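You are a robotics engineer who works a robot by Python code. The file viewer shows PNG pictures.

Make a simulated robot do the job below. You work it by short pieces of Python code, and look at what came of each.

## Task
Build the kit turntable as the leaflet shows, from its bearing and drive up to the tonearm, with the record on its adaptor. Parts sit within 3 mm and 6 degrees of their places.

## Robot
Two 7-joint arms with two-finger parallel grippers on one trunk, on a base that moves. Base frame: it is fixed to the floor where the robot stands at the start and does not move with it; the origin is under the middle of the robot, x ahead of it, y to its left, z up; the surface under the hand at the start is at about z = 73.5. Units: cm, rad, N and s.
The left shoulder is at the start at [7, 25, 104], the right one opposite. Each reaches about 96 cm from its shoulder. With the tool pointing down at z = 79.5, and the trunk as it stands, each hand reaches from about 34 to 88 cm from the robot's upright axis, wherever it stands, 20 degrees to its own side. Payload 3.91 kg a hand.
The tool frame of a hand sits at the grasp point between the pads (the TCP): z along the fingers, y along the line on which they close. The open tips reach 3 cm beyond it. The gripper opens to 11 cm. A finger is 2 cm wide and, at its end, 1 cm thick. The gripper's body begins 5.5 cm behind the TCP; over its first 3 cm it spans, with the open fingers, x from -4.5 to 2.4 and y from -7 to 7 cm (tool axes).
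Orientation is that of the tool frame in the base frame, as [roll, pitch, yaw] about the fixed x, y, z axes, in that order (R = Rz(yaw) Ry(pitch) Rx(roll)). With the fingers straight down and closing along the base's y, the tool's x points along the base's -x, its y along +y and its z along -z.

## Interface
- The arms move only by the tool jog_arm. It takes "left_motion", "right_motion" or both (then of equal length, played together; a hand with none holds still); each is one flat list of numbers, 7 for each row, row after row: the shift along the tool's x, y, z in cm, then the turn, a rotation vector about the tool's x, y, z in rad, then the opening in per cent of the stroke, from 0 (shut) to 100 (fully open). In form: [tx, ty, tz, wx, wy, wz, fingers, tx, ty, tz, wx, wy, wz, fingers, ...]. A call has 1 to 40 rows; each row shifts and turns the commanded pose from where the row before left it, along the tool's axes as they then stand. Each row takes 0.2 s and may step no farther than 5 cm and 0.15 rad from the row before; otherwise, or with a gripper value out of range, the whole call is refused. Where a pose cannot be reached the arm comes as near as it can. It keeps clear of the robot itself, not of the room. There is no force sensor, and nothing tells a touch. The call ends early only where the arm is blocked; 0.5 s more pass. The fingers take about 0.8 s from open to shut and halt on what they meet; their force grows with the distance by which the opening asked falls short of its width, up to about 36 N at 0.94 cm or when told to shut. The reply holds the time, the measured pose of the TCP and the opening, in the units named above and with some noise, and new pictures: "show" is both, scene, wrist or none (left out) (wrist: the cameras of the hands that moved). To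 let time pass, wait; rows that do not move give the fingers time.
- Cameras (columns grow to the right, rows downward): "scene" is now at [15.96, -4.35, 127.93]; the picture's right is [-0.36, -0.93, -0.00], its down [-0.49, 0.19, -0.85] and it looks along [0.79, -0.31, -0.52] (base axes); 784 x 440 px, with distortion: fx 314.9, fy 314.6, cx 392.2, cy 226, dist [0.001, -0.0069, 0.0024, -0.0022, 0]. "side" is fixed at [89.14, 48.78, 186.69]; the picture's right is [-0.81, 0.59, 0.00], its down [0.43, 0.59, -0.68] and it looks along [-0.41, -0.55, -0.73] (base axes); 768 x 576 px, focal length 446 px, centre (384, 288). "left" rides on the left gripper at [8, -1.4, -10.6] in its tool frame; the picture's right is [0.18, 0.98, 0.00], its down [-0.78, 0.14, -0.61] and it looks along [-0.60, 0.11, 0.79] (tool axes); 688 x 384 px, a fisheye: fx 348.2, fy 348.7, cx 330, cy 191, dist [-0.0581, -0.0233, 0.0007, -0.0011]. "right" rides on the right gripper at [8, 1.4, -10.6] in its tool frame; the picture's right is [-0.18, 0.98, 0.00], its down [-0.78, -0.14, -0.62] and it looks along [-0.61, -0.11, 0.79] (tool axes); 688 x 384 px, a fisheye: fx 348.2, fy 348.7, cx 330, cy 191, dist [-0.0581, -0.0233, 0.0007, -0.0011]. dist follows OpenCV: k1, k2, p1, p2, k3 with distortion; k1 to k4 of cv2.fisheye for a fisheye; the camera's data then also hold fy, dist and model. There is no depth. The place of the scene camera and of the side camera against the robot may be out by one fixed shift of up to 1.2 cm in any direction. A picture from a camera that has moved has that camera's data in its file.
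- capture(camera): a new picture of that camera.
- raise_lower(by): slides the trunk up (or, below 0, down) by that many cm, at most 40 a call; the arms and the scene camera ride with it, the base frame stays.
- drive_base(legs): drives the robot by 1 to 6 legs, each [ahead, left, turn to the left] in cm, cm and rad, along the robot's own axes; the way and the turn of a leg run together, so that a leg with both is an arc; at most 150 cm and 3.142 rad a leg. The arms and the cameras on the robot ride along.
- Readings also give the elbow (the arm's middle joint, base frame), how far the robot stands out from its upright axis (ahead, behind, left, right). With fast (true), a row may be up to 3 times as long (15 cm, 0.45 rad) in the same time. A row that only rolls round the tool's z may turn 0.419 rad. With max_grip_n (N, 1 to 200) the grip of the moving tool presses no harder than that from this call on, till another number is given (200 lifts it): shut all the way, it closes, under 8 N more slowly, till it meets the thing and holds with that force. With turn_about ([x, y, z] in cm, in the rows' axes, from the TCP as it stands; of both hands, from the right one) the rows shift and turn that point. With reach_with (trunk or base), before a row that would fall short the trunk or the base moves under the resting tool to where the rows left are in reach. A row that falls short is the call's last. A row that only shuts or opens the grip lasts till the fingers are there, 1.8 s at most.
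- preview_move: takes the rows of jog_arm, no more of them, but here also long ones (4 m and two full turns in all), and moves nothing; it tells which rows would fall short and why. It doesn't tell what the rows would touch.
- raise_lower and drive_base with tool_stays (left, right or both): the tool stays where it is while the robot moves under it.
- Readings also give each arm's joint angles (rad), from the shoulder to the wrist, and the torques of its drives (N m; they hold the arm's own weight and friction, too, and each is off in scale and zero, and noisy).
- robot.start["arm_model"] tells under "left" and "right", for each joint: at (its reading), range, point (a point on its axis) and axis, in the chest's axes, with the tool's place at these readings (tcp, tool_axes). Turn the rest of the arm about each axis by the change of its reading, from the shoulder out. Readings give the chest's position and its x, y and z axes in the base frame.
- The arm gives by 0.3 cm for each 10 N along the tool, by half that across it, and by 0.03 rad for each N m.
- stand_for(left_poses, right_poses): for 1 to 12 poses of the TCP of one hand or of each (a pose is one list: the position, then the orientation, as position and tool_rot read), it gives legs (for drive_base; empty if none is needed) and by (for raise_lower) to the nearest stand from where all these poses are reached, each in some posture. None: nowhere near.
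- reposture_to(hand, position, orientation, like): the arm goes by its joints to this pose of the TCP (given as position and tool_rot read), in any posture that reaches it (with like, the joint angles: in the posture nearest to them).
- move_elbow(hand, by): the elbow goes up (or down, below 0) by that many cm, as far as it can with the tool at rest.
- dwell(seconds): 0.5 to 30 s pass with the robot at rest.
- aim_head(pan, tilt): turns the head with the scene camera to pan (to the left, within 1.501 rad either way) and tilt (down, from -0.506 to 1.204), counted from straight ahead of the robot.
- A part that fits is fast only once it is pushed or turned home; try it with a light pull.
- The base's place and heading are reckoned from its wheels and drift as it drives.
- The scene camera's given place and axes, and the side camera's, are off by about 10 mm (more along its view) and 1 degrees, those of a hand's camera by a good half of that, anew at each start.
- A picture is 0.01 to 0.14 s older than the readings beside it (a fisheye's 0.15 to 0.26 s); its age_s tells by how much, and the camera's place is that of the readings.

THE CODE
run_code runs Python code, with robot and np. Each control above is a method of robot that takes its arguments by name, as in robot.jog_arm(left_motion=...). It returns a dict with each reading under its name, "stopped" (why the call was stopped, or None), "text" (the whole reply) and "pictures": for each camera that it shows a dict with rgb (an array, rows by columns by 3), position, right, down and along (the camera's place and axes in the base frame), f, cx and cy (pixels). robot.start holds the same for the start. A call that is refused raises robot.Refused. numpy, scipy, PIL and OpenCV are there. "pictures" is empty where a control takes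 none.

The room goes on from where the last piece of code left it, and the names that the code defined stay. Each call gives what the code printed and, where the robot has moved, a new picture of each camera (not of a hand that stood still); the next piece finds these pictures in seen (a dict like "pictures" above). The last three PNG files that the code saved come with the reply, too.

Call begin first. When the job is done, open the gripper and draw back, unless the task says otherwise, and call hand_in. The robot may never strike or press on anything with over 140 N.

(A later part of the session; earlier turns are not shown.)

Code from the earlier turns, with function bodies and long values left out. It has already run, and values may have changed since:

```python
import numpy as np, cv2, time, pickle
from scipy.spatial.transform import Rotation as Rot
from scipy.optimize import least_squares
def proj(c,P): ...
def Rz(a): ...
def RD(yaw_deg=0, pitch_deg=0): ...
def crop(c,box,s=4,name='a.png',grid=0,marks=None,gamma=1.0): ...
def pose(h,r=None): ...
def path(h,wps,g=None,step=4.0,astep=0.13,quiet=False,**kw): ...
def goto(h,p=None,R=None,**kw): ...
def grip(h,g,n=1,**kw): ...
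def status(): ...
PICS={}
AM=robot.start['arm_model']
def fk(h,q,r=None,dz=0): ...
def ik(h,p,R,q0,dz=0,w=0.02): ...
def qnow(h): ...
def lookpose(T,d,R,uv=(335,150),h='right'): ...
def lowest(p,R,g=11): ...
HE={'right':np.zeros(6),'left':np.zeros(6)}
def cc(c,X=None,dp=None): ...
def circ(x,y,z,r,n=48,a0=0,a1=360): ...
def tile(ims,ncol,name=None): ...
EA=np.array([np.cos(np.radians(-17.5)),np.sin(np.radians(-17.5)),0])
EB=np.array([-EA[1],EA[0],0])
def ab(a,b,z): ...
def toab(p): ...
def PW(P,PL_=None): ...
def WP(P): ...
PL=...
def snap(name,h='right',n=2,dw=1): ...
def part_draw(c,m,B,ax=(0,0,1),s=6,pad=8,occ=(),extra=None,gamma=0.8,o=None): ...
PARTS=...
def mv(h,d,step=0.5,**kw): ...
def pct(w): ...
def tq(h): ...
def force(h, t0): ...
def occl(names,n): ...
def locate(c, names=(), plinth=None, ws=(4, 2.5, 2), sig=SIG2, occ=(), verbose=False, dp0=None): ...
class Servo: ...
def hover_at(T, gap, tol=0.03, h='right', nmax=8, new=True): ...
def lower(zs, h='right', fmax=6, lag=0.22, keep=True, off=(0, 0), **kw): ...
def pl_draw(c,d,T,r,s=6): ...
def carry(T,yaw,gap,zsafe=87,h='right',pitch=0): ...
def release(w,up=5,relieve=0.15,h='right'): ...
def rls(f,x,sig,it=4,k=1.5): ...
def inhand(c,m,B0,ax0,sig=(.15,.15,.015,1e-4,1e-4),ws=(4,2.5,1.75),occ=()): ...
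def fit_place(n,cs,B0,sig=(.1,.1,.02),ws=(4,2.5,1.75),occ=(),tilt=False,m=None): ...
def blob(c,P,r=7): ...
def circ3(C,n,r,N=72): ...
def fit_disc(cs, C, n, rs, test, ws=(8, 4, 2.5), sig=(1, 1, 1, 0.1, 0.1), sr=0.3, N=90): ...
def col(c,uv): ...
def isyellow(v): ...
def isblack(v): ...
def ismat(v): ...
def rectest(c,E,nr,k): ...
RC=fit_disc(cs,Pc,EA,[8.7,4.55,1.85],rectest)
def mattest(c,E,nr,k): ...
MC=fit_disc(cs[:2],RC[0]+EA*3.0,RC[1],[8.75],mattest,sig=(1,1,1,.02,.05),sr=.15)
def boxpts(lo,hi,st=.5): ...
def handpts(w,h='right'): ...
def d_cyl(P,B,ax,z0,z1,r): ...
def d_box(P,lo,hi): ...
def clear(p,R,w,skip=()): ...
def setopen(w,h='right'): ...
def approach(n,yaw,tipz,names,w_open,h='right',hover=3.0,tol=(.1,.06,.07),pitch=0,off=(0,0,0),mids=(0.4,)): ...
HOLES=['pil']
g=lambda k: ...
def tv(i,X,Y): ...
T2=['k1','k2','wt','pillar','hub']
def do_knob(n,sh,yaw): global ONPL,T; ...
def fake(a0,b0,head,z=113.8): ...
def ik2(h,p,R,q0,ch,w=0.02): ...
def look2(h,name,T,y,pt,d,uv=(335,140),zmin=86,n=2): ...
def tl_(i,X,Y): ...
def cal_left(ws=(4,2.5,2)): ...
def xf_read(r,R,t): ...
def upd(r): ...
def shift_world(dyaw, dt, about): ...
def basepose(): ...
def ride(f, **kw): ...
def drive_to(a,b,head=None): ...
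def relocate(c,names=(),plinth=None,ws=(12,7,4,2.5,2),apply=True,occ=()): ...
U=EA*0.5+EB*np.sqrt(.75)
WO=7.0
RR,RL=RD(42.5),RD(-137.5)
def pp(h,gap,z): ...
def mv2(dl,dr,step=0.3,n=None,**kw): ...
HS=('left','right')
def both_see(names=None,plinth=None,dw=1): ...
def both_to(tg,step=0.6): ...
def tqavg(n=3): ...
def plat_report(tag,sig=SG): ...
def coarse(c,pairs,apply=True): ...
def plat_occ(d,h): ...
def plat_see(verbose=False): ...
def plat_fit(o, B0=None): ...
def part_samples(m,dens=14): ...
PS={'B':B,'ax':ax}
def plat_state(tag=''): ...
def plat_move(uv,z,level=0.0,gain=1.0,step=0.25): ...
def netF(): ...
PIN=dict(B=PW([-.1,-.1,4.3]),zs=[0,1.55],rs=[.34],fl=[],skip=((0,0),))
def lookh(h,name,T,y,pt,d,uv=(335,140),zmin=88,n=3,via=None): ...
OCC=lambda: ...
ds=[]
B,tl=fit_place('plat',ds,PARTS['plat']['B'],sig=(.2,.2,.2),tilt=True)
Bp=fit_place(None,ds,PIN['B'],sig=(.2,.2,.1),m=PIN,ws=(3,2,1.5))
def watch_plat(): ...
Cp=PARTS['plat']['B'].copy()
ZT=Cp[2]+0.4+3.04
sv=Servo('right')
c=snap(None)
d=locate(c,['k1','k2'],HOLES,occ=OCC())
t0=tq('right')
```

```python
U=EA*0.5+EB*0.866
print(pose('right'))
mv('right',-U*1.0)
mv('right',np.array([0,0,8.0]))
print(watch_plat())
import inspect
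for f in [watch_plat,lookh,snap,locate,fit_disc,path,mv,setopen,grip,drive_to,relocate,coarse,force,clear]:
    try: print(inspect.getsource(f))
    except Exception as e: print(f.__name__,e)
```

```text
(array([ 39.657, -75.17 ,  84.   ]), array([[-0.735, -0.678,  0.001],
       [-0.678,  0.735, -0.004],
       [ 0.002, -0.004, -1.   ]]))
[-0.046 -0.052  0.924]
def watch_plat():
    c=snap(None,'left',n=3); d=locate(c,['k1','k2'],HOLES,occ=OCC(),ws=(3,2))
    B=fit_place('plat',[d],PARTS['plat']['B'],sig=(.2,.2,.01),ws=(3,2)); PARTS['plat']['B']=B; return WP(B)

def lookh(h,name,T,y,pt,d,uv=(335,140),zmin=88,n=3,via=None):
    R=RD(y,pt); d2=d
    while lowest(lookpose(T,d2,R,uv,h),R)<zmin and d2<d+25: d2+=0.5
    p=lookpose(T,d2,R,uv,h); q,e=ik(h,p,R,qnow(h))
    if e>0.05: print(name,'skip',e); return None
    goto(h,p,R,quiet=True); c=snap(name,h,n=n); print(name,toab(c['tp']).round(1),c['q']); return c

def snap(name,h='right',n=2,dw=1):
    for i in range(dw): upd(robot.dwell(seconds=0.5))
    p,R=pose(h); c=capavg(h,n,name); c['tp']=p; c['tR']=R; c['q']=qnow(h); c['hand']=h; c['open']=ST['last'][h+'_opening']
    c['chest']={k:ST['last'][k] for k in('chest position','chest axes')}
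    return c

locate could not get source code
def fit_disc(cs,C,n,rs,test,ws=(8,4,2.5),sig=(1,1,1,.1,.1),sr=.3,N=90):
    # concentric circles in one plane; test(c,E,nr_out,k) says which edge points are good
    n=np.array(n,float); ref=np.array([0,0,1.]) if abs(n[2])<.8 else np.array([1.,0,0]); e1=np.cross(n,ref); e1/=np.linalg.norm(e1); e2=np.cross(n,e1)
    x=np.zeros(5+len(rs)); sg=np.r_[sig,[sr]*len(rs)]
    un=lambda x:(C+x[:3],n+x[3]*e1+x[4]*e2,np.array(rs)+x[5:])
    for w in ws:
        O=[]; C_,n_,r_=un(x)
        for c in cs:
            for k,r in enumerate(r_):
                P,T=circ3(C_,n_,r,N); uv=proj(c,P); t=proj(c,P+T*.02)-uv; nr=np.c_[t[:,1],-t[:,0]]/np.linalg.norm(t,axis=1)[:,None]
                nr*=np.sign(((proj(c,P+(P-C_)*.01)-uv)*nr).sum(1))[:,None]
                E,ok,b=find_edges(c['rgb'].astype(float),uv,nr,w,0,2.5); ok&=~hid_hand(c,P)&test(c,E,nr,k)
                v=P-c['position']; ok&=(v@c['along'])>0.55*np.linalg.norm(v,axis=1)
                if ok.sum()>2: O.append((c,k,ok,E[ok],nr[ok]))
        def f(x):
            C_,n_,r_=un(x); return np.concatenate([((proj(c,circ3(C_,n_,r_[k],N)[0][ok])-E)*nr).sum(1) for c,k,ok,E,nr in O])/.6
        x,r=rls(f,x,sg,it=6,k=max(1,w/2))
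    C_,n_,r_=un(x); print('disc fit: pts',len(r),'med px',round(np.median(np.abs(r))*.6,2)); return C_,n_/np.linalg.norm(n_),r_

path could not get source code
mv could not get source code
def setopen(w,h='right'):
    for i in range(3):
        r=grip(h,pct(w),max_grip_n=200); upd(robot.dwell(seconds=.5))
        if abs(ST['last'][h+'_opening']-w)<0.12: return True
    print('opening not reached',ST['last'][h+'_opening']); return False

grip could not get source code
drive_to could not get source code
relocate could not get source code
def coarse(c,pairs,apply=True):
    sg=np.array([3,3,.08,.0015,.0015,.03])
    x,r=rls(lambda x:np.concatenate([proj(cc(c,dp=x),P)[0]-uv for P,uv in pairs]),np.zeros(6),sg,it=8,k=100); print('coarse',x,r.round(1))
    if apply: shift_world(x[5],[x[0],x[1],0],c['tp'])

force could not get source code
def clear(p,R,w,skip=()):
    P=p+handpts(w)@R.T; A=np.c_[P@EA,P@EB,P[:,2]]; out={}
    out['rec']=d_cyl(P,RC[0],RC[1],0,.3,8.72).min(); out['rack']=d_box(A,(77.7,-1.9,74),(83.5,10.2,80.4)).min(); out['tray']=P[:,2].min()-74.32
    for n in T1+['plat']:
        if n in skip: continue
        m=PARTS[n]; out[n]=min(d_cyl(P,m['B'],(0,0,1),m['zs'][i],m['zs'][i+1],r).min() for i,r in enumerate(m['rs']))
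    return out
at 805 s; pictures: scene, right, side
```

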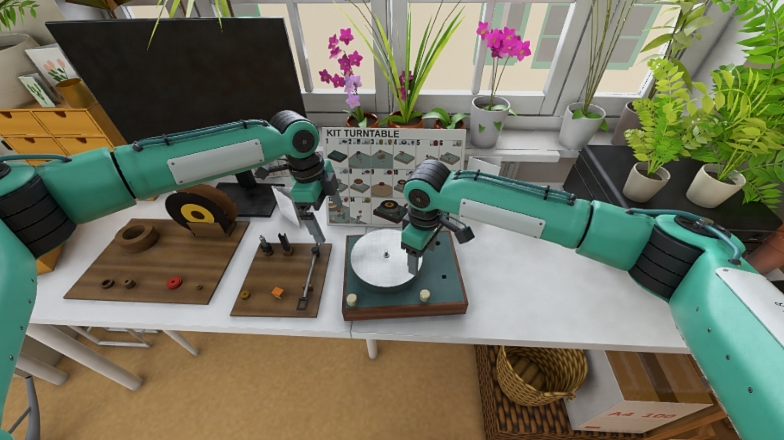

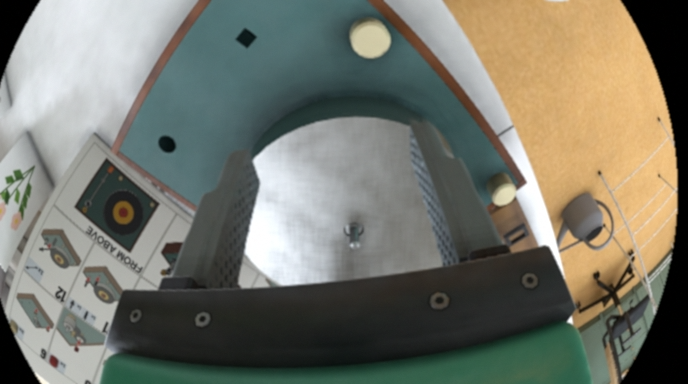

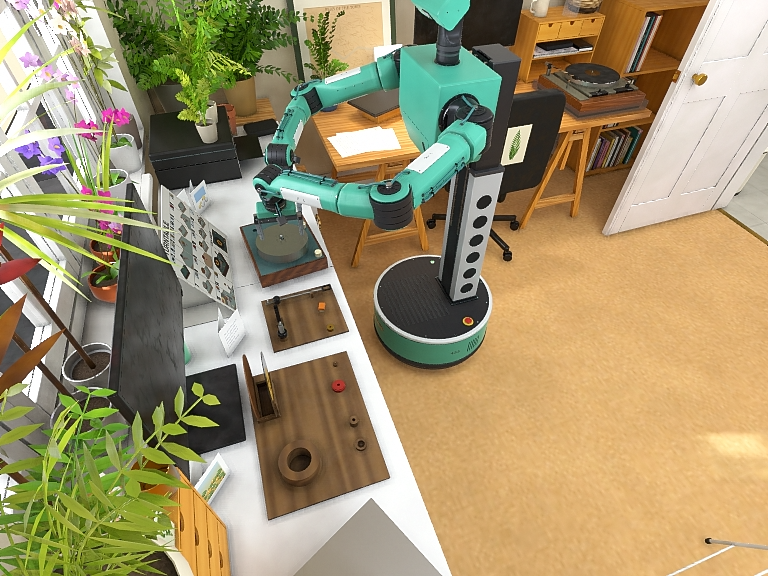

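View /workdir/lib4.py

```text
     1	
     2	CAMR={'right':np.array([[-0.1782,0.984,0],[-0.7758,-0.1413,-0.6149],[-0.6052,-0.1088,0.7886]]).T,
     3	      'left':np.array([[0.1782,0.984,0],[-0.7758,0.1413,-0.6149],[-0.6052,0.1088,0.7886]]).T}
     4	def lookpose(T,d,R,uv=(335,150),h='right'):
     5	    rc=ray_cam(robot.start['pictures'][h],uv)[0]
     6	    cam=np.array(T,float)-R@CAMR[h]@rc*d
     7	    return cam-R@CAMT[h]
     8	def lowest(p,R,g=11):
     9	    tips=[p+R@np.array([x,y,3]) for x in(-1,1) for y in(-g/2-1,g/2+1)]+[p+R@np.array([x,y,z]) for x in(-4.5,2.4) for z in(-5.5,-8.5) for y in(-7,7)]+[p+R@np.array([x,1.4,z]) for x in (6,10.5) for z in(-8.5,-12)]
    10	    return min(t[2] for t in tips)
    11	def settle(h,n=3):
    12	    ps=[];Rs=[]
    13	    for i in range(n):
    14	        r=upd(robot.dwell(seconds=0.5)); p,R=pose(h); ps.append(p); Rs.append(R)
    15	    p=np.mean(ps,0); R=Rot.from_matrix(np.array(Rs)).mean().as_matrix()
    16	    ST['last']=dict(ST['last']); ST['last'][h+'_position']=list(p); ST['last'][h+'_tool_rot']=list(R2rpy(R))
    17	    return p,R
    18	def snap(name,h='right',n=3):
    19	    p,R=settle(h,2); c=capavg(h,n,name); c['tp']=p; c['tR']=R; c['q']=qnow(h); c['hand']=h; c['open']=ST['last'][h+'_opening']
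    20	    return c
    21	
```

View /workdir/lib5.py

```text
     1	
     2	from scipy import ndimage as ndi
     3	def orth(M):
     4	    u,s,vt=np.linalg.svd(M); return u@vt
     5	HE={'right':np.zeros(6),'left':np.zeros(6)}
     6	def cc(c,X=None,dp=None):
     7	    if 'tp' not in c: return c
     8	    h=c.get('hand','right'); X=HE[h] if X is None else X
     9	    tp,tR=c['tp'],c['tR']
    10	    dp=c.get('dp') if dp is None else dp
    11	    if dp is not None: tp=tp+dp[:3]; tR=Rot.from_rotvec(dp[3:]).as_matrix()@tR
    12	    Rc=tR@orth(CAMR[h])@Rot.from_rotvec(X[3:6]).as_matrix()
    13	    d=dict(c); d['position']=tp+tR@(CAMT[h]+X[:3]); d['right'],d['down'],d['along']=Rc.T
    14	    if len(X)>6: d['f']=c['f']*(1+X[6]); d['fy']=c['fy']*(1+X[6]); d['cx']=c['cx']+X[7]; d['cy']=c['cy']+X[8]
    15	    d['tp_']=tp; d['tR_']=tR; del d['tp']
    16	    return d
    17	def circ(x,y,z,r,n=48,a0=0,a1=360):
    18	    a=np.radians(np.linspace(a0,a1,n,endpoint=False)); return np.c_[x+r*np.cos(a),y+r*np.sin(a),np.full(n,z)]
    19	def samp(img,uv):
    20	    return ndi.map_coordinates(img,[uv[...,1],uv[...,0]],order=1,mode='nearest')
    21	def find_edges(img,uv,nrm,w=4,pol=0,thr=3):
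    22	    # img 2D float; returns points, strength
    23	    s=np.arange(-w,w+.01,0.25)
    24	    P=uv[:,None,:]+s[None,:,None]*nrm[:,None,:]
    25	    if img.ndim==2:
    26	        g=ndi.gaussian_filter1d(samp(img,P),3,axis=1,order=1,mode='nearest')*4
    27	        g=np.abs(g) if pol==0 else g*pol
    28	    else:
    29	        g=np.sqrt(sum((ndi.gaussian_filter1d(samp(img[...,k],P),3,axis=1,order=1,mode='nearest')*4)**2 for k in range(img.shape[2]))/img.shape[2])
    30	    i=np.argmax(g,1); ok=(i>1)&(i<len(s)-2); i=np.clip(i,1,len(s)-2); k=np.arange(len(i))
    31	    a,b,c_=g[k,i-1],g[k,i],g[k,i+1]; den=a-2*b+c_; off=np.where(np.abs(den)>1e-9,0.5*(a-c_)/np.where(den==0,1,den),0)
    32	    t=s[i]+np.clip(off,-1,1)*.25
    33	    E=uv+t[:,None]*nrm
    34	    ok&=(b>thr)&(E[:,0]>3)&(E[:,0]<img.shape[1]-4)&(E[:,1]>3)&(E[:,1]<img.shape[0]-4)
    35	    return E,ok,b
    36	def circ_edges(c,x,y,z,r,img,w=4,pol=0,thr=3,n=48,a0=0,a1=360):
    37	    uv=proj(c,circ(x,y,z,r,n,a0,a1)); uo=proj(c,circ(x,y,z,r*1.01,n,a0,a1)); ut=proj(c,circ(x,y,z,r,n,a0+.5,a1+.5))-uv
    38	    nr=np.c_[ut[:,1],-ut[:,0]]; nr/=np.linalg.norm(nr,axis=1)[:,None]; nr*=np.sign(((uo-uv)*nr).sum(1))[:,None]
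    39	    E,ok,b=find_edges(img,uv,nr,w,pol,thr); return E[ok]
    40	def lin(a): return (np.asarray(a,float)/255)**2.2*255
    41	def gray(c): return c['rgb'].astype(float).mean(2)
    42	def circ_res(c,E,x,y,z,r):
    43	    # residual in pixels of edge points E from a level circle
    44	    P=onz(c,E,z); d=P[:,:2]-[x,y]; rr=np.linalg.norm(d,axis=1); u=d/rr[:,None]
    45	    Q=np.c_[[x,y]+u*r,np.full(len(u),z)]; q=proj(c,Q); t=proj(c,Q+np.c_[-u[:,1],u[:,0],0*rr]*.01)-q
    46	    t/=np.linalg.norm(t,axis=1)[:,None]; e=E-q
    47	    return e[:,0]*t[:,1]-e[:,1]*t[:,0]
    48	def ortho(c,x,y,z,size=6,res=100,yaw=-17):
    49	    n=int(size*res); s=(np.arange(n)-n/2+.5)/res
    50	    ea=Rz(np.radians(yaw))@[1,0,0]; eb=Rz(np.radians(yaw))@[0,1,0]
    51	    P=np.array([x,y,z])-s[:,None,None]*ea-s[None,:,None]*eb
    52	    uv=proj(c,P.reshape(-1,3)).reshape(n,n,2).astype(np.float32)
    53	    return cv2.remap(c['rgb'],uv[...,0],uv[...,1],cv2.INTER_CUBIC)
    54	def tile(ims,ncol,name=None):
    55	    ims=[np.array(i) for i in ims]; H=max(i.shape[0] for i in ims); W=max(i.shape[1] for i in ims)
    56	    ims=[np.pad(i,((0,H-i.shape[0]+2),(0,W-i.shape[1]+2),(0,0))) for i in ims]
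    57	    while len(ims)%ncol: ims.append(ims[0]*0)
    58	    M=np.vstack([np.hstack(ims[i:i+ncol]) for i in range(0,len(ims),ncol)])
    59	    if name: Image.fromarray(M).save(name)
    60	    return M
    61	
```

View /workdir/lib6.py

```text
     1	
     2	# plinth model, in its own frame: origin at the bearing hole, u ahead, v left
     3	def PW(P,PL_=None):
     4	    PL_=PL if PL_ is None else PL_
     5	    return np.asarray(P,float)@Rz(PL_[3]).T+PL_[:3]
     6	def WP(P): return (np.asarray(P,float)-PL[:3])@Rz(PL[3])
     7	def isgreen(c,uv):
     8	    v=np.stack([samp(c['rgb'][...,k].astype(float),uv) for k in range(3)],-1)
     9	    return (v[:,1]>v[:,0]*1.15)&(v[:,2]>v[:,0]*1.1)&(v[:,1]>v[:,2]*0.95)&(v[:,1]<v[:,2]*1.12)&(v[:,1]>35)
    10	def isbrown(c,uv):
    11	    v=np.stack([samp(c['rgb'][...,k].astype(float),uv) for k in range(3)],-1)
    12	    return (v[:,0]>v[:,1]*1.1)
    13	def pl_lines(M):
    14	    u0,u1,v0,v1=M['rect']
    15	    return {'f':((u0,v0),(u0,v1)),'l':((u0,v1),(u1,v1)),'b':((u1,v1),(u1,v0)),'r':((u1,v0),(u0,v0))}
    16	def pl_obs(c,M,w=4,holes=('bear','mot','pil')):
    17	    o=[]; rgb=c['rgb'].astype(float); g=rgb.mean(2); ch=rgb[...,1]-rgb[...,0]
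    18	    for n in holes:
    19	        u,v,r=M[n]; P=PW([u,v,0])
    20	        if (P-c['position'])@c['along']<0.45*np.linalg.norm(P-c['position']): continue
    21	        E=circ_edges(c,P[0],P[1],P[2],r,g,w=w,pol=1,thr=4,n=32)
    22	        if len(E)<10: continue
    23	        ce=proj(c,P)[0]; d=E-ce; d/=np.linalg.norm(d,axis=1)[:,None]
    24	        ok=isgreen(c,E+d*3)&(samp(g,E-d*2.5)<0.75*samp(g,E+d*3))
    25	        if ok.sum()>=10: o.append((n,E[ok]))
    26	    for n,(a,b) in pl_lines(M).items():
    27	        a=np.r_[a,0];b=np.r_[b,0]; t=np.linspace(.03,.97,40)[:,None]; P=a+t*(b-a); e=(b-a)/np.linalg.norm(b-a); inw=np.array([e[1],-e[0],0])
    28	        Pw=PW(P); vis=(Pw-c['position'])@c['along']>0.5*np.linalg.norm(Pw-c['position'],axis=1)
    29	        uv=proj(c,Pw); tt=proj(c,PW(P+e*.05))-uv; ii=proj(c,PW(P+inw*.6))-uv
    30	        nr=np.c_[tt[:,1],-tt[:,0]]; nr/=np.linalg.norm(nr,axis=1)[:,None]; wd=(ii*nr).sum(1); nr*=np.sign(wd)[:,None]
    31	        E,ok,bb=find_edges(ch,uv,nr,w,1,3)
    32	        ok&=vis&(np.abs(wd)>4)&isgreen(c,E+nr*4)&isbrown(c,E-nr*2.5)
    33	        if ok.sum()>=4: o.append((n,E[ok]))
    34	    return o
    35	def line_res(c,E,A,B):
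    36	    n=np.cross(A-c['position'],B-c['position']); n/=np.linalg.norm(n); return ray(c,E)@n*c['f']
    37	def pl_res(c,o,M,PL_=None):
    38	    r=[]; L=pl_lines(M)
    39	    for n,E in o:
    40	        if n in L: r.append(0.6*line_res(c,E,PW(np.r_[L[n][0],0],PL_),PW(np.r_[L[n][1],0],PL_)))
    41	        else:
    42	            P=PW([M[n][0],M[n][1],0],PL_); r.append(circ_res(c,E,P[0],P[1],P[2],M[n][2]))
    43	    return np.concatenate(r) if r else np.zeros(0)
    44	SIG=np.array([.05,.05,.05,.003,.003,.003])
    45	def pl_locate(c,holes=('bear','mot','pil'),sig=SIG,w0=5,verbose=True):
    46	    dp=np.zeros(6)
    47	    for w in (w0,3,2.5):
    48	        o=pl_obs(cc(c,dp=dp),PM,w,holes)
    49	        s=least_squares(lambda x:np.r_[pl_res(cc(c,dp=x),o,PM)/0.25,x/sig],dp,loss='soft_l1',x_scale=sig); dp=s.x
    50	    c['dp']=dp
    51	    if verbose: print('locate dp',dp[:3],np.degrees(dp[3:]).round(2),'med',round(np.median(np.abs(s.fun[:-6]))*.25,2),[(n,len(E)) for n,E in o])
    52	    return cc(c)
    53	
```

View /workdir/lib8.py

```text
     1	
     2	CMD={}
     3	def resync(h): CMD[h]=pose(h)
     4	def compose(h,rows):
     5	    p,R=CMD[h]
     6	    for r in rows: p=p+R@np.array(r[:3],float); R=R@Rot.from_rotvec(r[3:6]).as_matrix()
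     7	    CMD[h]=(p,R)
     8	def after(h,r,L):
     9	    p,R=CMD[h]; pm,Rm=pose(h); rv=Rot.from_matrix(Rm@R.T).as_rotvec()
    10	    if r['stopped'] or np.linalg.norm(pm-p)>2.0 or np.linalg.norm(rv)>0.06 or 'short' in r['text']:
    11	        print('!! stopped/short:',r['stopped'],[l for l in r['text'].split('\n') if 'short' in l or 'block' in l],(pm-p).round(2)); resync(h); return False
    12	    if L>6: CMD[h]=(p+0.6*(pm-p),Rot.from_rotvec(0.2*rv).as_matrix()@R)
    13	    return True
    14	def jog(h,rows,**kw):
    15	    r=None
    16	    for i in range(0,len(rows),40):
    17	        rr=rows[i:i+40]; r=upd(robot.jog_arm(**{h+'_motion':flat(rr)},**kw)); compose(h,rr)
    18	        if not after(h,r,sum(np.linalg.norm(x[:3])+10*np.linalg.norm(x[3:6]) for x in rr)): r['bad']=True; break
    19	    return r
    20	def path_rows(h,wps,step=4.0,astep=0.13):
    21	    p,R=CMD[h]; rows=[]
    22	    for w in wps:
    23	        p1=p if w[0] is None else np.array(w[0],float); R1=R if (len(w)<2 or w[1] is None) else w[1]
    24	        rows+=rows_between(p,R,p1,R1,GR[h],step,astep); p,R=p1,R1
    25	    return rows,p,R
    26	def wrows(h,steps,R=None):
    27	    R=CMD[h][1]; return [list(R.T@np.array(s,float))+[0,0,0,GR[h]] for s in steps]
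    28	def mv(h,d,step=0.5,**kw):
    29	    d=np.array(d,float); n=max(1,int(np.ceil(np.linalg.norm(d)/step))); return jog(h,wrows(h,[d/n]*n),**kw)
    30	def pct(w): return float(np.clip(w/11*100,0,100))
    31	def jac(h,q=None):
    32	    q=qnow(h) if q is None else q; p,R,_=fk(h,q); J=np.zeros((6,7))
    33	    for i in range(7):
    34	        d=q.copy(); d[i]+=1e-4; p2,R2,_=fk(h,d); J[:3,i]=(p2-p)/1e-4/100; J[3:,i]=Rot.from_matrix(R2@R.T).as_rotvec()/1e-4
    35	    return J
    36	def tq(h): return np.array(ST['last'][h+'_joint torques'])
    37	def force(h,t0):
    38	    # force that the hand exerts, against a reference taken in free air near by
    39	    w=1/np.array([.4,.4,.3,.2,.07,.07,.05]); J=jac(h)[:3]
    40	    return np.linalg.lstsq(J.T*w[:,None],(tq(h)-t0)*w,rcond=None)[0]
    41	SIG2=np.array([.08,.08,.07,.0015,.0015,.0015])
    42	def occl(names,n): return [(PARTS[j]['B'],(0,0,1),PARTS[j]['zs'][i],PARTS[j]['zs'][i+1]+.1,r+.1) for j in names if j!=n for i,r in enumerate(PARTS[j]['rs'])]
    43	def locate(c,names=(),plinth=None,ws=(4,2.5,2),sig=SIG2,occ=(),verbose=False,dp0=None):
    44	    # camera pose from parts at known places and, if plinth lists holes, from the plinth
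    45	    dp=np.zeros(6) if dp0 is None else dp0
    46	    for w in ws:
    47	        d=cc(c,dp=dp); O=[(PARTS[n],part_obs(d,PARTS[n],PARTS[n]['B'],w=w,occ=occl(names,n)+list(occ))) for n in names]; O=[o for o in O if o[1] is not None]
    48	        o=[]
    49	        if plinth is not None:
    50	            for n,E in pl_obs(d,PM,w+.5,plinth):
    51	                P=onz(d,E,PL[2]); hd=hid_hand(d,P,0.2)
    52	                for (B2,ax2,z0,z1,r) in list(occ)+occl(names,None): hd|=hid_cyl(P,d['position'],B2,ax2,z0,z1,r)
    53	                if (~hd).sum()>=4: o.append((n,E[~hd]))
    54	        def f(x):
    55	            d=cc(c,dp=x); return np.concatenate([part_res(d,m,oo,m['B'])/0.45 for m,oo in O]+[pl_res(d,o,PM)/0.25,x/sig])
    56	        s=least_squares(f,dp,loss='soft_l1',x_scale=sig,max_nfev=8); dp=s.x
    57	    c['dp']=dp
    58	    if verbose: print('  locate dp',dp[:3],np.degrees(dp[3:]).round(2),'med',np.median(np.abs(s.fun[:-6])).round(2),[len(x[1][0]) for x in O],[(n,len(E)) for n,E in o])
    59	    return cc(c)
    60	def toolcam(c):
    61	    d=dict(c); d['tp']=np.zeros(3); d['tR']=np.eye(3); d['dp']=None; return cc(d)
    62	def inhand(c,m,B0,ax0,sig=(.15,.15,.03,.004,.004),ws=(4,2.5,1.75),occ=()):
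    63	    t=toolcam(c); x=np.zeros(5); sig=np.array(sig)
    64	    def un(x): a=np.array(ax0)+[x[3],x[4],0]; return B0+x[:3],a/np.linalg.norm(a)
    65	    for w in ws:
    66	        o=part_obs(t,m,*un(x),w=w,occ=occ)
    67	        if o is None: print('inhand: nothing seen'); return B0,ax0,9
    68	        s=least_squares(lambda x:np.r_[part_res(t,m,o,*un(x))/0.45,x/sig],x,loss='soft_l1',x_scale=sig,max_nfev=8); x=s.x
    69	    return un(x)+(float(np.median(np.abs(s.fun[:-5]))*.45),)
    70	class Servo:
    71	    def __init__(s,h): s.h=h; s.b=[]
    72	    def see(s,p): s.b.append(p-CMD[s.h][0])
    73	    def to(s,p,step=0.5,**kw):
    74	        w=0.75**np.arange(len(s.b))[::-1]; b=(np.array(s.b)*w[:,None]).sum(0)/w.sum()
    75	        return mv(s.h,np.array(p)-b-CMD[s.h][0],step,**kw)
    76	HELD={}
    77	def approach(n,yaw,tipz,names,w_open,h='right',hover=3.0,tol=(.1,.06,.07),pitch=0):
    78	    m=PARTS[n]; R=RD(yaw,pitch); G=m['B']+[0,0,tipz]-R[:,2]*3.04; GR[h]=pct(w_open)
    79	    path(h,[(G+[0,0,hover],R)],quiet=True,step=3); sv=Servo(h)
    80	    c=snap(None,h); d=locate(c,names,verbose=True); sv.see(d['tp_']); print('hover err (tool axes)',R.T@(d['tp_']-G-[0,0,hover]))
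    81	    for i in range(5):
    82	        sv.to(G+[0,0,0.4 if i==0 else 0],0.8); c=snap(None,h); d=locate(c,names); sv.see(d['tp_']); e=R.T@(d['tp_']-G); print('  err',e,'tilt',np.degrees(d['tR_'][:2,2]).round(2))
    83	        if i>0 and (np.abs(e)<tol).all(): break
    84	    HELD.update(n=n,B=d['tR_'].T@(m['B']-d['tp_']),ax=d['tR_'].T@np.array([0,0,1.]),pre=c)
    85	    return c
    86	def show_held(c,s=6):
    87	    return part_draw(toolcam(c),PARTS[HELD['n']],HELD['B'],HELD['ax'],s=s,pad=22)
    88	def close_lift(N,names,lift=3,h='right'):
    89	    m=PARTS[HELD['n']]; grip(h,0,max_grip_n=N); c=snap(None,h,dw=2)
    90	    B,ax,e=inhand(c,m,HELD['B'],HELD['ax']); print('before',HELD['B'],'closed',B,ax,round(e,2),'open',c['open']); HELD.update(B=B,ax=ax); im=[show_held(c)]
    91	    if lift:
    92	        mv(h,(0,0,lift),0.5); c=snap(None,h,n=3); B,ax,e=inhand(c,m,HELD['B'],HELD['ax']); print('lifted',B,ax,round(e,2),'open',c['open']); HELD.update(B=B,ax=ax); im.append(show_held(c))
    93	    return im
    94	
```

```python
import os
import types
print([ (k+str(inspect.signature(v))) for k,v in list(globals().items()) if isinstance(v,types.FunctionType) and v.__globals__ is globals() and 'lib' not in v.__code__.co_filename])
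print(list(PICS)); print(len(os.listdir('/workdir/runs')),sorted(os.listdir('/workdir/runs'))[:5]); print(os.listdir('/workdir/pics')[:5])
print(AM['right']['range']); print(AM['left']['range']); status(); print(HE); print(RC,MC)
```

```text
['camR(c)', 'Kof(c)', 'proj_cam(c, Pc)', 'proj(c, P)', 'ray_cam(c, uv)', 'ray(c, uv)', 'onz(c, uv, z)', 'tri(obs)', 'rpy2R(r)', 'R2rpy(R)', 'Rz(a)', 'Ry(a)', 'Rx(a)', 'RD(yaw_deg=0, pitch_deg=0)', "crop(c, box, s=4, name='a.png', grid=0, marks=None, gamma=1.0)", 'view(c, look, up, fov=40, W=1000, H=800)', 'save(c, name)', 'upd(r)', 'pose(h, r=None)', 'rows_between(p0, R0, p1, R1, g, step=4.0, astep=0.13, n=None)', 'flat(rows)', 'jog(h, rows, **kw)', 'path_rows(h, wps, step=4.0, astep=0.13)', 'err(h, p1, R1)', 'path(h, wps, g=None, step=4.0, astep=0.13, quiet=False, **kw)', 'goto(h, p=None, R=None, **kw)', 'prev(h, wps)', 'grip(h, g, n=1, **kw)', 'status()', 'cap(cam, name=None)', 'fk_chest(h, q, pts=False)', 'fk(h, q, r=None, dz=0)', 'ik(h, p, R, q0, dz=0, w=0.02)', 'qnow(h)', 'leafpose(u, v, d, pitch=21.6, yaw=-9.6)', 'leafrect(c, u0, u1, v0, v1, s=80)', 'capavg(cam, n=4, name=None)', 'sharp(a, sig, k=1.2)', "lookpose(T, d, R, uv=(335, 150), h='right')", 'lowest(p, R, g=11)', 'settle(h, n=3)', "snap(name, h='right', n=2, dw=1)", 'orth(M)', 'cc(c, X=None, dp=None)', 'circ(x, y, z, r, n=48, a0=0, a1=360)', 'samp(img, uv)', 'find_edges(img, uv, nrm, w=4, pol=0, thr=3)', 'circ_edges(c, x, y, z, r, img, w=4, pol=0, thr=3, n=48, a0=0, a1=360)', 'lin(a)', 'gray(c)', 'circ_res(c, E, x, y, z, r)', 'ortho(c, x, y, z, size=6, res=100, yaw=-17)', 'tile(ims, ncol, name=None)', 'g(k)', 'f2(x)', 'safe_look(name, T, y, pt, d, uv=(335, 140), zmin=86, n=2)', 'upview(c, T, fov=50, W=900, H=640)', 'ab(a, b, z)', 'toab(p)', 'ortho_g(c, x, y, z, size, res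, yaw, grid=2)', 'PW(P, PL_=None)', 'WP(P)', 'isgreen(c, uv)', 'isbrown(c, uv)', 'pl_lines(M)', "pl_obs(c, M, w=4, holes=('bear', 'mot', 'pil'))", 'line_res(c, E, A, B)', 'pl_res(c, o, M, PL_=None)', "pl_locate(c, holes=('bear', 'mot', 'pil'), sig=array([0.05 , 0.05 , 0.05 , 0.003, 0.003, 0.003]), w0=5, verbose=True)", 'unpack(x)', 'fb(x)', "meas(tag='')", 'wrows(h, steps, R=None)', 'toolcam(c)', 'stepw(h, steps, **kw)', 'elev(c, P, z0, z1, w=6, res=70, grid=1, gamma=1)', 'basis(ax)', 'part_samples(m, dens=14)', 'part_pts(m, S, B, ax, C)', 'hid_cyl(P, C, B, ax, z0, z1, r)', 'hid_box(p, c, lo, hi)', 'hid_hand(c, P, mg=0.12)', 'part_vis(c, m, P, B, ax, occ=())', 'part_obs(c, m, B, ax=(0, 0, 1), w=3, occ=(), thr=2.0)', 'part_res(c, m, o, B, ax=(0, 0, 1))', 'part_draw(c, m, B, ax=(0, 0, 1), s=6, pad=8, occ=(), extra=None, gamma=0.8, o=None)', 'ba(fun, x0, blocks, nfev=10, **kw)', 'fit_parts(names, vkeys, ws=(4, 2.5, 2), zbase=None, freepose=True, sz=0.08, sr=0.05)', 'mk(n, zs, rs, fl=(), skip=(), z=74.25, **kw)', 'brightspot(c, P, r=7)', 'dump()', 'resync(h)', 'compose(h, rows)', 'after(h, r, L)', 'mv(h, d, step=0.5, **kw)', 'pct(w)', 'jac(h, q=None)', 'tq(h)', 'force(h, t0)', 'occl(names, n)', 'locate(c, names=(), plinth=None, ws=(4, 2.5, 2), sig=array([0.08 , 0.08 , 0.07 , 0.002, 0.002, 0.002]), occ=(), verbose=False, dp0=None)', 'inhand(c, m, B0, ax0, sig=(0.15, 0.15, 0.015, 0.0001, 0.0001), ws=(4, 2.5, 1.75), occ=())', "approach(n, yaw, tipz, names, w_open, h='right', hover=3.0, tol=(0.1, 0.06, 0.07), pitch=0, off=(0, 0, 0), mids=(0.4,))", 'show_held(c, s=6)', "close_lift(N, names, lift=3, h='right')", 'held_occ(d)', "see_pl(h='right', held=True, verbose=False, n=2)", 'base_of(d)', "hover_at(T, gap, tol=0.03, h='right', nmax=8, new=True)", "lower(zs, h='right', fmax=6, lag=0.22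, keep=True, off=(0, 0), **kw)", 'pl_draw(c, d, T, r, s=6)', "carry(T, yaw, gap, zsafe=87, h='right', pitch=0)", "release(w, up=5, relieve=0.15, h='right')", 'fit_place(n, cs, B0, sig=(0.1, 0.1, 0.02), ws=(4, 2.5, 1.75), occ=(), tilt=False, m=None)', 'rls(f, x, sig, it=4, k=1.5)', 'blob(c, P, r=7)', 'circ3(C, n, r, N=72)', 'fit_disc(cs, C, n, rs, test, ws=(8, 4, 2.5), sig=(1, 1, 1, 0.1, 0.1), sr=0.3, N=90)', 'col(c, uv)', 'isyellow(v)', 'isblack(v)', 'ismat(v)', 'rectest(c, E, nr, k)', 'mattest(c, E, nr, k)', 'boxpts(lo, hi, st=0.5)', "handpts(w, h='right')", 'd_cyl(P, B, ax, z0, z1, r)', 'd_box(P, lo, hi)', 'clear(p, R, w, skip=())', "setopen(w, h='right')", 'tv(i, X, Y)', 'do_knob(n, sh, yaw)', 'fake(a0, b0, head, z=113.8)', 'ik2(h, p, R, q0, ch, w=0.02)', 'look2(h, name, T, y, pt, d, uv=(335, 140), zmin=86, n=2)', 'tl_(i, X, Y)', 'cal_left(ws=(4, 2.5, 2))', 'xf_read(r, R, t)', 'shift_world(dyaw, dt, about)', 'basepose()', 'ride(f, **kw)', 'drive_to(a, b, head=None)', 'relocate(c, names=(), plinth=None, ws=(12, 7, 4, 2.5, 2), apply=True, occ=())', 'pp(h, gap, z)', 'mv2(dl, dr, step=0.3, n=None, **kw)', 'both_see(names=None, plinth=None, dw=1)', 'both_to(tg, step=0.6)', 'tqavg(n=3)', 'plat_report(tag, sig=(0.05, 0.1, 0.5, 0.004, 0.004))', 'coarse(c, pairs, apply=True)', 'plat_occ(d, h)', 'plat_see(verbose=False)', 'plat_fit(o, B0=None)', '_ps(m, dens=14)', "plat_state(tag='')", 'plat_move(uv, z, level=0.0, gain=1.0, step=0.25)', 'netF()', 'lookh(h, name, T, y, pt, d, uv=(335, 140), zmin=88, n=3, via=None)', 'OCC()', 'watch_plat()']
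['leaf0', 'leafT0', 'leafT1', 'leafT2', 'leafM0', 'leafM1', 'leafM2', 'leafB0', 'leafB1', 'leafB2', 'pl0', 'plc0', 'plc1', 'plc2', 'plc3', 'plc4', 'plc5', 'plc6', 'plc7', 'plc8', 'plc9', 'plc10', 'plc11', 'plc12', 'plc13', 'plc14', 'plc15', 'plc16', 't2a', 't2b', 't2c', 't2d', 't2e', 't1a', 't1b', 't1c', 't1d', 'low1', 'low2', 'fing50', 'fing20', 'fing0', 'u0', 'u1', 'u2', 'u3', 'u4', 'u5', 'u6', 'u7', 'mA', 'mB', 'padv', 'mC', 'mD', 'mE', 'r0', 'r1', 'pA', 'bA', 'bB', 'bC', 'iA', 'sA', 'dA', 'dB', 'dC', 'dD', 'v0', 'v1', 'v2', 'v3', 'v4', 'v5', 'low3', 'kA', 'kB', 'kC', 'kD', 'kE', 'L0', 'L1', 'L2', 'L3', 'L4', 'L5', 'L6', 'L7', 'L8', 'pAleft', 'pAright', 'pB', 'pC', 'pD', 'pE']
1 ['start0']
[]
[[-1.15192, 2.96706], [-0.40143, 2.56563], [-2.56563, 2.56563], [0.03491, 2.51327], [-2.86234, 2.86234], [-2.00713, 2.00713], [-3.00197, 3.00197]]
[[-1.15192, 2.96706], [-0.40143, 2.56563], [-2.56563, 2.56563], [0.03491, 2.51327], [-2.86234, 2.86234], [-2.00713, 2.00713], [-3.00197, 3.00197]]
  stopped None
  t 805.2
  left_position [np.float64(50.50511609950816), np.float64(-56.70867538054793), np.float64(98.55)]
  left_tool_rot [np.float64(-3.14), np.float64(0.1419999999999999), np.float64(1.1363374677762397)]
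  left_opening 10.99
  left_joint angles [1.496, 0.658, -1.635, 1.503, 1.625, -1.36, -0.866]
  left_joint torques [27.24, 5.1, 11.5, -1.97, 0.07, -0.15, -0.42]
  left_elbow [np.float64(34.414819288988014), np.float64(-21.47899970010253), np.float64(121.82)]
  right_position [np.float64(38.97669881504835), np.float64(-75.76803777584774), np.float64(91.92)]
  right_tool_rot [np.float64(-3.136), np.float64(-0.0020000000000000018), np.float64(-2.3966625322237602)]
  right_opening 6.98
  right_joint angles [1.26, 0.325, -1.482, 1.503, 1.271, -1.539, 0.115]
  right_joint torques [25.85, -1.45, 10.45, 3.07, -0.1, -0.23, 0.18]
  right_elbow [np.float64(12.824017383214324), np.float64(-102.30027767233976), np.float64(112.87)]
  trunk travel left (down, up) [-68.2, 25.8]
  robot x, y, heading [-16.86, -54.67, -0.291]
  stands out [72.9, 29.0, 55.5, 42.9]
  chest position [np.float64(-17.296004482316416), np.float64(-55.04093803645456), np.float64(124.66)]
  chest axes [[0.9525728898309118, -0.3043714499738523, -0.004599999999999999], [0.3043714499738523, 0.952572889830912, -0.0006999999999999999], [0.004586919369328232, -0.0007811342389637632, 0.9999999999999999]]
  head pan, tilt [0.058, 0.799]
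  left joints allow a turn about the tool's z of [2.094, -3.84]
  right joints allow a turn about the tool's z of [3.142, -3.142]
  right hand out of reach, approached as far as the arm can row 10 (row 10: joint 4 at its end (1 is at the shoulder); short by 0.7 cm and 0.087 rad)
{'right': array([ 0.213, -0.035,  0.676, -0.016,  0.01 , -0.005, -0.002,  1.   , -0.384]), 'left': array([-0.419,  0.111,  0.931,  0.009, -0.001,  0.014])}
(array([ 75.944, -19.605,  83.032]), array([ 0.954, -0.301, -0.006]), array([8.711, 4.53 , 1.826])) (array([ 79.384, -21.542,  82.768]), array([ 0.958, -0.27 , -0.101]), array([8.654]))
at 805 s; pictures: none, as the robot has not moved
```

```python
print({k:(np.round(v,3) if k in('B','zs','rs') else v) for k,v in PARTS['plat'].items()})
print(fake(5,-30,-17.5,114))
UU=Rz(PL[3])@[1,0,0]; VV=Rz(PL[3])@[0,1,0]; ZZ=np.array([0,0,1.])
def RH(ysign,yaw=0,down=0):
    # tool level, z along the plinth's u turned by yaw, ysign*y up, nose down by 'down' degrees
    z=Rz(np.radians(yaw))@UU; s=np.cross(ZZ,z); z=np.cos(np.radians(down))*z-np.sin(np.radians(down))*ZZ
    up=np.cross(z,s); y=ysign*up; return np.array([np.cross(y,z),y,z]).T
for (a0,b0,cz) in [(5,-30,118),(8,-30,118),(8,-35,118),(5,-25,118),(8,-25,112),(8,-25,124)]:
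    ch=fake(a0,b0,-17.5,cz); print('base',a0,b0,cz)
    for nm,h,p,R,q0 in [('pick','left',ab(82.2,3.3,93),RD(-107.5),qnow('left')),('lift','left',ab(82.2,3.3,104),RD(-107.5),qnow('left')),
        ('place -y up','left',PW([-10.2,0,5.5]),RH(-1,0,3),np.array([0.3,0.3,-0.8,1.8,0.5,0.5,2.2])),('place +y up','left',PW([-10.2,0,5.5]),RH(1,0,3),np.array([0.3,0.3,-0.8,1.8,0.5,0.5,-0.8])),
        ('obs','right',lookpose(PW([0,0,5.5]),26,RD(72,-29),(335,140),'right'),RD(72,-29),qnow('right'))]:
        q,e=ik2(h,p,R,q0,ch); print('   ',nm,q.round(2),round(e,3))
```

```text
{'B': array([ 46.438, -68.997,  80.571]), 'zs': array([0.   , 3.405]), 'rs': array([8.991]), 'fl': [(1, np.float64(0.6796835599674685))], 'skip': (), 'ontray': True}
{'chest position': array([ -3.966, -30.205, 114.   ]), 'chest axes': array([[ 0.954, -0.301, -0.   ],
       [ 0.301,  0.954,  0.   ],
       [ 0.   , -0.   ,  1.   ]])}
base 5 -30 118
Traceback (most recent call last):
  File "code87", line 13, in <module>
    q,e=ik2(h,p,R,q0,ch); print('   ',nm,q.round(2),round(e,3))
    ^^^
ValueError: too many values to unpack (expected 2)
at 805 s; pictures: none, as the robot has not moved
```

```python
def ikc(h,p,R,q0,ch,w=0.02):
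    rg=np.array(AM[h]['range']); q0=np.clip(q0,rg[:,0]+1e-3,rg[:,1]-1e-3)
    def f(q):
        pp,RR,_=fk(h,q,r=ch); return np.r_[pp-p,30*Rot.from_matrix(RR@R.T).as_rotvec(),w*(q-q0)]
    s=least_squares(f,q0,bounds=(rg[:,0],rg[:,1])); return s.x,np.linalg.norm(s.fun[:6]),fk(h,s.x,r=ch)[2]
for (a0,b0,cz) in [(5,-30,118),(8,-30,118),(8,-35,118),(8,-25,112),(8,-25,124)]:
    ch=fake(a0,b0,-17.5,cz); print('base',a0,b0,cz)
    for nm,h,p,R,q0 in [('pick','left',ab(82.2,3.3,93),RD(-107.5),qnow('left')),('lift','left',ab(82.2,3.3,104),RD(-107.5),qnow('left')),
        ('place -y up','left',PW([-10.2,0,5.5]),RH(-1,0,3),np.array([0.3,0.3,-0.8,1.8,0.5,0.5,2.2])),('place +y up','left',PW([-10.2,0,5.5]),RH(1,0,3),np.array([0.3,0.3,-0.8,1.8,0.5,0.5,-0.8])),
        ('obs','right',lookpose(PW([0,0,5.5]),26,RD(72,-29),(335,140),'right'),RD(72,-29),qnow('right'))]:
        q,e,P=ikc(h,p,R,q0,ch); print('   ',nm,q.round(2),round(e,3),'sh',toab(P[1]).round(0),'elbow',toab(P[3]).round(0),'wrist',toab(P[5]).round(0))
```

```text
base 5 -30 118
    pick [ 1.52  0.55 -1.66  0.91  1.61 -1.46 -1.21] 0.0 sh [ 12.  -5. 118.] elbow [ 47.  14. 116.] wrist [ 82.   3. 112.]
    lift [ 1.67  0.55 -1.64  0.91  1.64 -1.61 -1.21] 0.0 sh [ 12.  -5. 118.] elbow [ 47.  14. 121.] wrist [ 82.   3. 123.]
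    place -y up [ 0.18 -0.4  -1.06  1.28  1.65  1.23 -0.18] 0.0 sh [ 12.  -5. 118.] elbow [ 20. -22.  83.] wrist [ 36. -55.  86.]
    place +y up [ 0.31 -0.34 -1.21  1.28 -1.31 -1.38 -0.15] 0.0 sh [ 12.  -5. 118.] elbow [ 24. -20.  83.] wrist [ 36. -55.  86.]
    obs [ 1.54  0.53 -1.63  1.67  1.33 -1.96 -0.46] 0.0 sh [ 12. -55. 118.] elbow [ 47. -73. 117.] wrist [ 65. -41. 115.]
base 8 -30 118
    pick [ 1.53  0.64 -1.67  1.09  1.6  -1.45 -1.12] 0.0 sh [ 15.  -5. 118.] elbow [ 48.  17. 116.] wrist [ 82.   3. 112.]
    lift [ 1.67  0.64 -1.63  1.09  1.64 -1.61 -1.12] 0.0 sh [ 15.  -5. 118.] elbow [ 48.  18. 121.] wrist [ 82.   3. 123.]
    place -y up [ 0.1  -0.4  -1.08  1.33  1.59  1.23 -0.19] 0.0 sh [ 15.  -5. 118.] elbow [ 20. -22.  82.] wrist [ 36. -55.  86.]
    place +y up [ 0.25 -0.34 -1.23  1.33 -1.35 -1.4  -0.17] 0.0 sh [ 15.  -5. 118.] elbow [ 25. -20.  82.] wrist [ 36. -55.  86.]
    obs [ 1.54  0.57 -1.62  1.77  1.35 -1.98 -0.39] 0.0 sh [ 15. -55. 118.] elbow [ 50. -75. 117.] wrist [ 65. -41. 115.]
base 8 -35 118
    pick [ 1.53  0.69 -1.67  1.04  1.6  -1.45 -1.22] 0.0 sh [ 15. -10. 118.] elbow [ 47.  14. 116.] wrist [ 82.   3. 112.]
    lift [ 1.67  0.69 -1.63  1.05  1.64 -1.62 -1.22] 0.0 sh [ 15. -10. 118.] elbow [ 47.  14. 121.] wrist [ 82.   3. 123.]
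    place -y up [-0.11 -0.4  -0.89  1.49  1.41  0.99 -0.23] 0.0 sh [ 15. -10. 118.] elbow [ 12. -27.  82.] wrist [ 36. -55.  86.]
    place +y up [ 0.16 -0.25 -1.15  1.49 -1.41 -1.3  -0.24] 0.0 sh [ 15. -10. 118.] elbow [ 22. -21.  80.] wrist [ 36. -55.  86.]
    obs [ 1.53  0.45 -1.62  1.72  1.38 -2.   -0.32] 0.0 sh [ 15. -60. 118.] elbow [ 52. -75. 117.] wrist [ 65. -41. 115.]
base 8 -25 112
    pick [ 1.61  0.58 -1.65  1.12  1.63 -1.53 -1.03] 0.0 sh [ 15.   0. 112.] elbow [ 49.  21. 113.] wrist [ 82.   3. 112.]
    lift [ 1.75  0.56 -1.61  1.07  1.68 -1.69 -1.05] 0.0 sh [ 15.   0. 112.] elbow [ 49.  20. 118.] wrist [ 82.   3. 123.]
    place -y up [ 0.68 -0.4  -1.57  1.29  2.29  1.75 -0.09] 0.672 sh [ 15.   0. 112.] elbow [ 38. -17.  84.] wrist [ 36. -54.  86.]
    place +y up [ 0.68 -0.4  -1.57  1.29 -0.85 -1.75 -0.09] 0.666 sh [ 15.   0. 112.] elbow [ 38. -17.  84.] wrist [ 36. -54.  86.]
    obs [ 1.66  0.68 -1.63  1.82  1.42 -2.01 -0.48] 0.0 sh [ 15. -50. 112.] elbow [ 47. -73. 115.] wrist [ 65. -41. 115.]
base 8 -25 124
    pick [ 1.45  0.55 -1.69  1.06  1.57 -1.36 -1.05] 0.0 sh [ 15.   0. 124.] elbow [ 50.  19. 120.] wrist [ 82.   3. 112.]
    lift [ 1.6   0.58 -1.65  1.12  1.62 -1.52 -1.03] 0.0 sh [ 15.   0. 124.] elbow [ 49.  21. 125.] wrist [ 82.   3. 123.]
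    place -y up [ 0.5  -0.4  -1.57  1.03  2.14  1.59  0.12] 1.19 sh [ 15.   0. 124.] elbow [ 32. -17.  93.] wrist [ 36. -54.  86.]
    place +y up [ 0.5  -0.4  -1.57  1.03 -1.   -1.59  0.12] 1.185 sh [ 15.   0. 124.] elbow [ 32. -17.  93.] wrist [ 36. -54.  86.]
    obs [ 1.47  0.67 -1.69  1.79  1.24 -1.87 -0.45] 0.0 sh [ 15. -50. 124.] elbow [ 47. -73. 121.] wrist [ 65. -41. 115.]
at 805 s; pictures: none, as the robot has not moved
```

```python
T1=['adap','hold','ring']; ONPL=['k1','k2']
goto('right',ab(56,-62,104),RD(20,0))
goto('left',ab(60,-36,108),RD(-80,0))
ride(robot.raise_lower,by=-6)
r=drive_to(6,-28)
c=snap('m0','left',n=3); d=cc(c)
P=np.array([PARTS[n]['B']+[0,0,PARTS[n]['zs'][-1]] for n in T1+T2])
crop(c,(0,0,688,384),2,'a.png',grid=50,marks=proj(d,P)); print(proj(d,P))
```

```text
right at [ 34.989 -76.158 103.98 ] err [ 0.225 -0.188 -0.02 ] deg [ 0.23 -0.04 -0.01] open 6.98
left at [ 46.344 -52.224 107.96 ] err [-0.054  0.152 -0.04 ] deg [-0.09 -0.17  0.46] open 10.99
base ab [ -0.33 -58.04] heading -17.69 chest z 118.89 [('right', array([ 0.15, -0.05, -0.13])), ('left', array([-0.01, -0.12, -0.18]))]
base ab [  5.95 -28.9 ] heading -17.34 chest z 119.04 [('right', array([ 0.23, -0.05, -0.37])), ('left', array([ 0.29, -0.08, -0.3 ]))]
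[[ 353.541  -76.823]
 [ 415.37  -137.885]
 [ 443.024 -151.477]
 [ 213.96    57.573]
 [ 311.97   163.118]
 [ 246.223  215.021]]
at 814 s; pictures: scene, right, left, side, a.png
```

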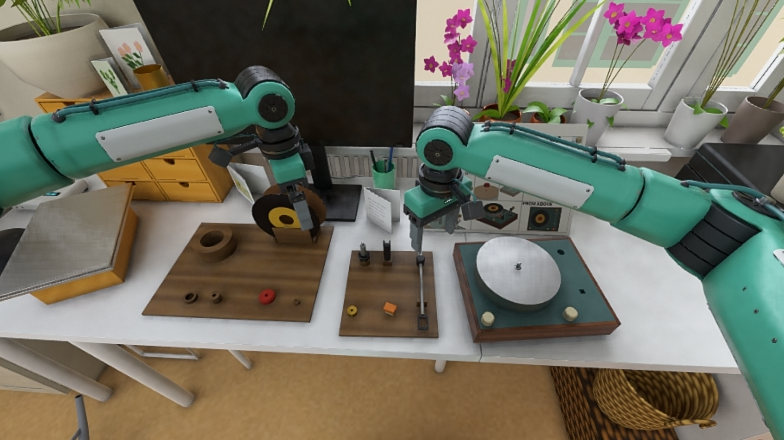

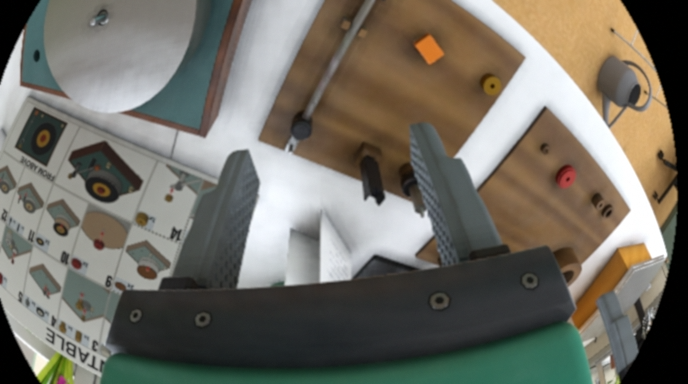

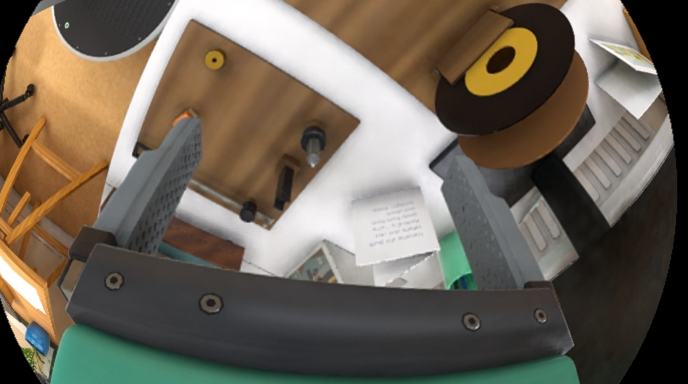

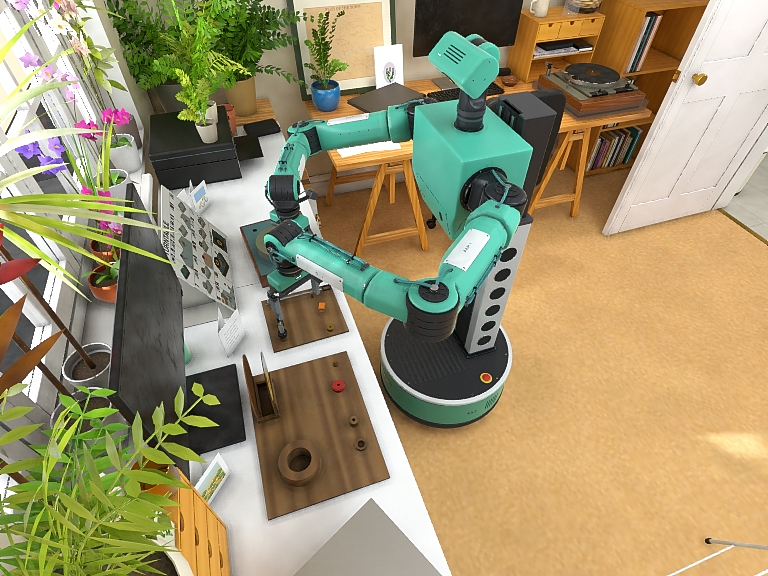

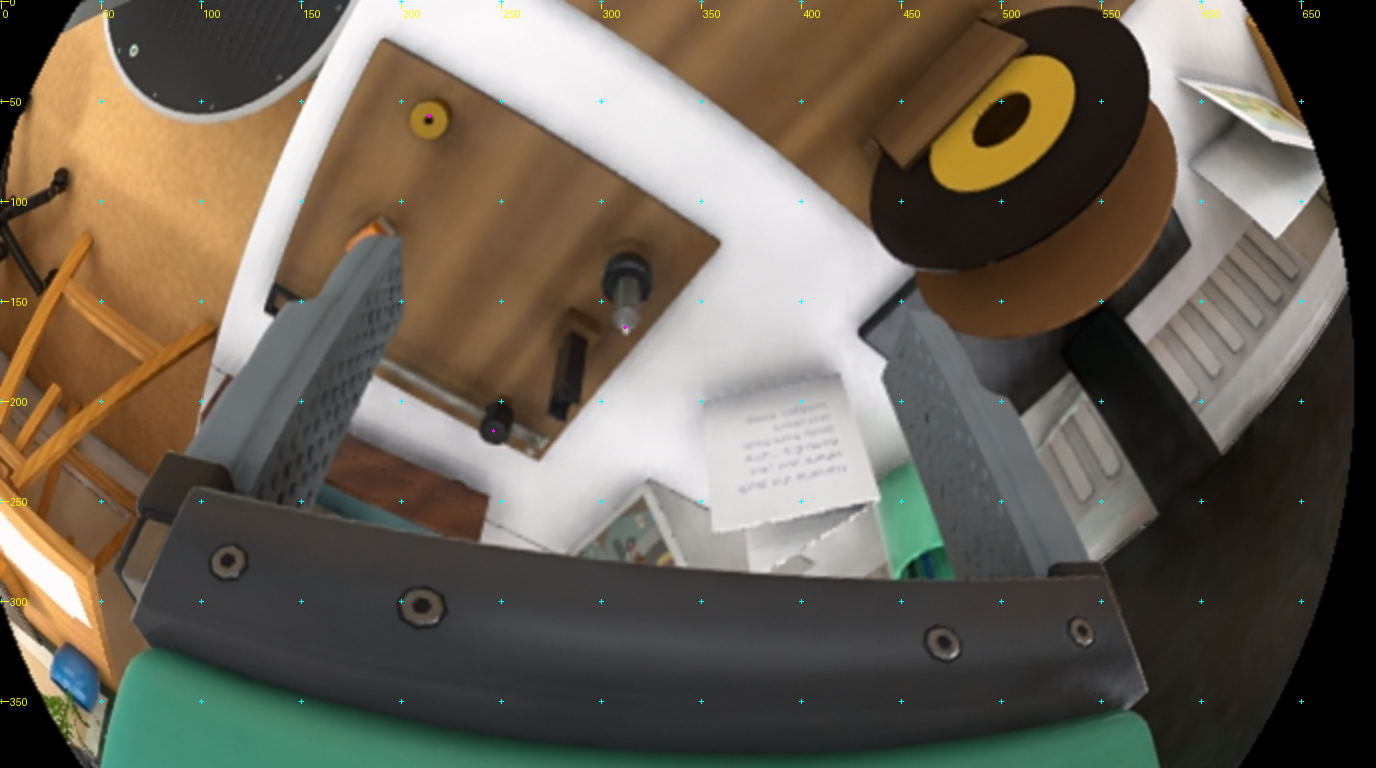

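```python
d=relocate(c,T2,ws=(7,4,2.5,2))
goto('right',ab(52,-55,104),RD(20,0),quiet=True)
setopen(4.0,'left')
ims=[]
for nm,a,b,z in [('m1',74,9,100),('m2',80.5,9,100),('m3',84,6,99)]:
    goto('left',ab(a,b,z),RD(-107.5,0)); c=snap(nm,'left',n=3); d=cc(c)
    mk_=np.vstack([proj(d,circ3(RC[0],RC[1],RC[2][0],60)[0]),proj(d,circ3(MC[0],MC[1],MC[2][0],60)[0])])
    ims.append(crop(c,(160,0,520,300),3,None,marks=mk_,gamma=.8))
tile(ims[:2],2,'a.png'); ims[2].save('b.png')
```

```text
locate dp [-0.06   0.245  0.061] [-0.01 -0.06 -0.14] med 0.58 [92, 195, 90] []
left opening 4.05 at [ 61.339 -25.741 101.89 ]
left at [ 73.454 -13.682  99.83 ] err [ 0.173 -0.014 -0.17 ] deg [ 0.05 -0.23 -0.09] open 4.05
left at [ 79.507 -15.605  99.91 ] err [ 0.026  0.019 -0.09 ] deg [-0.01 -0.03 -0.03] open 4.05
left at [ 81.827 -19.582  98.91 ] err [-0.089 -0.045 -0.09 ] deg [0.04 0.14 0.09] open 4.05
at 824 s; pictures: scene, right, left, side, b.png
```

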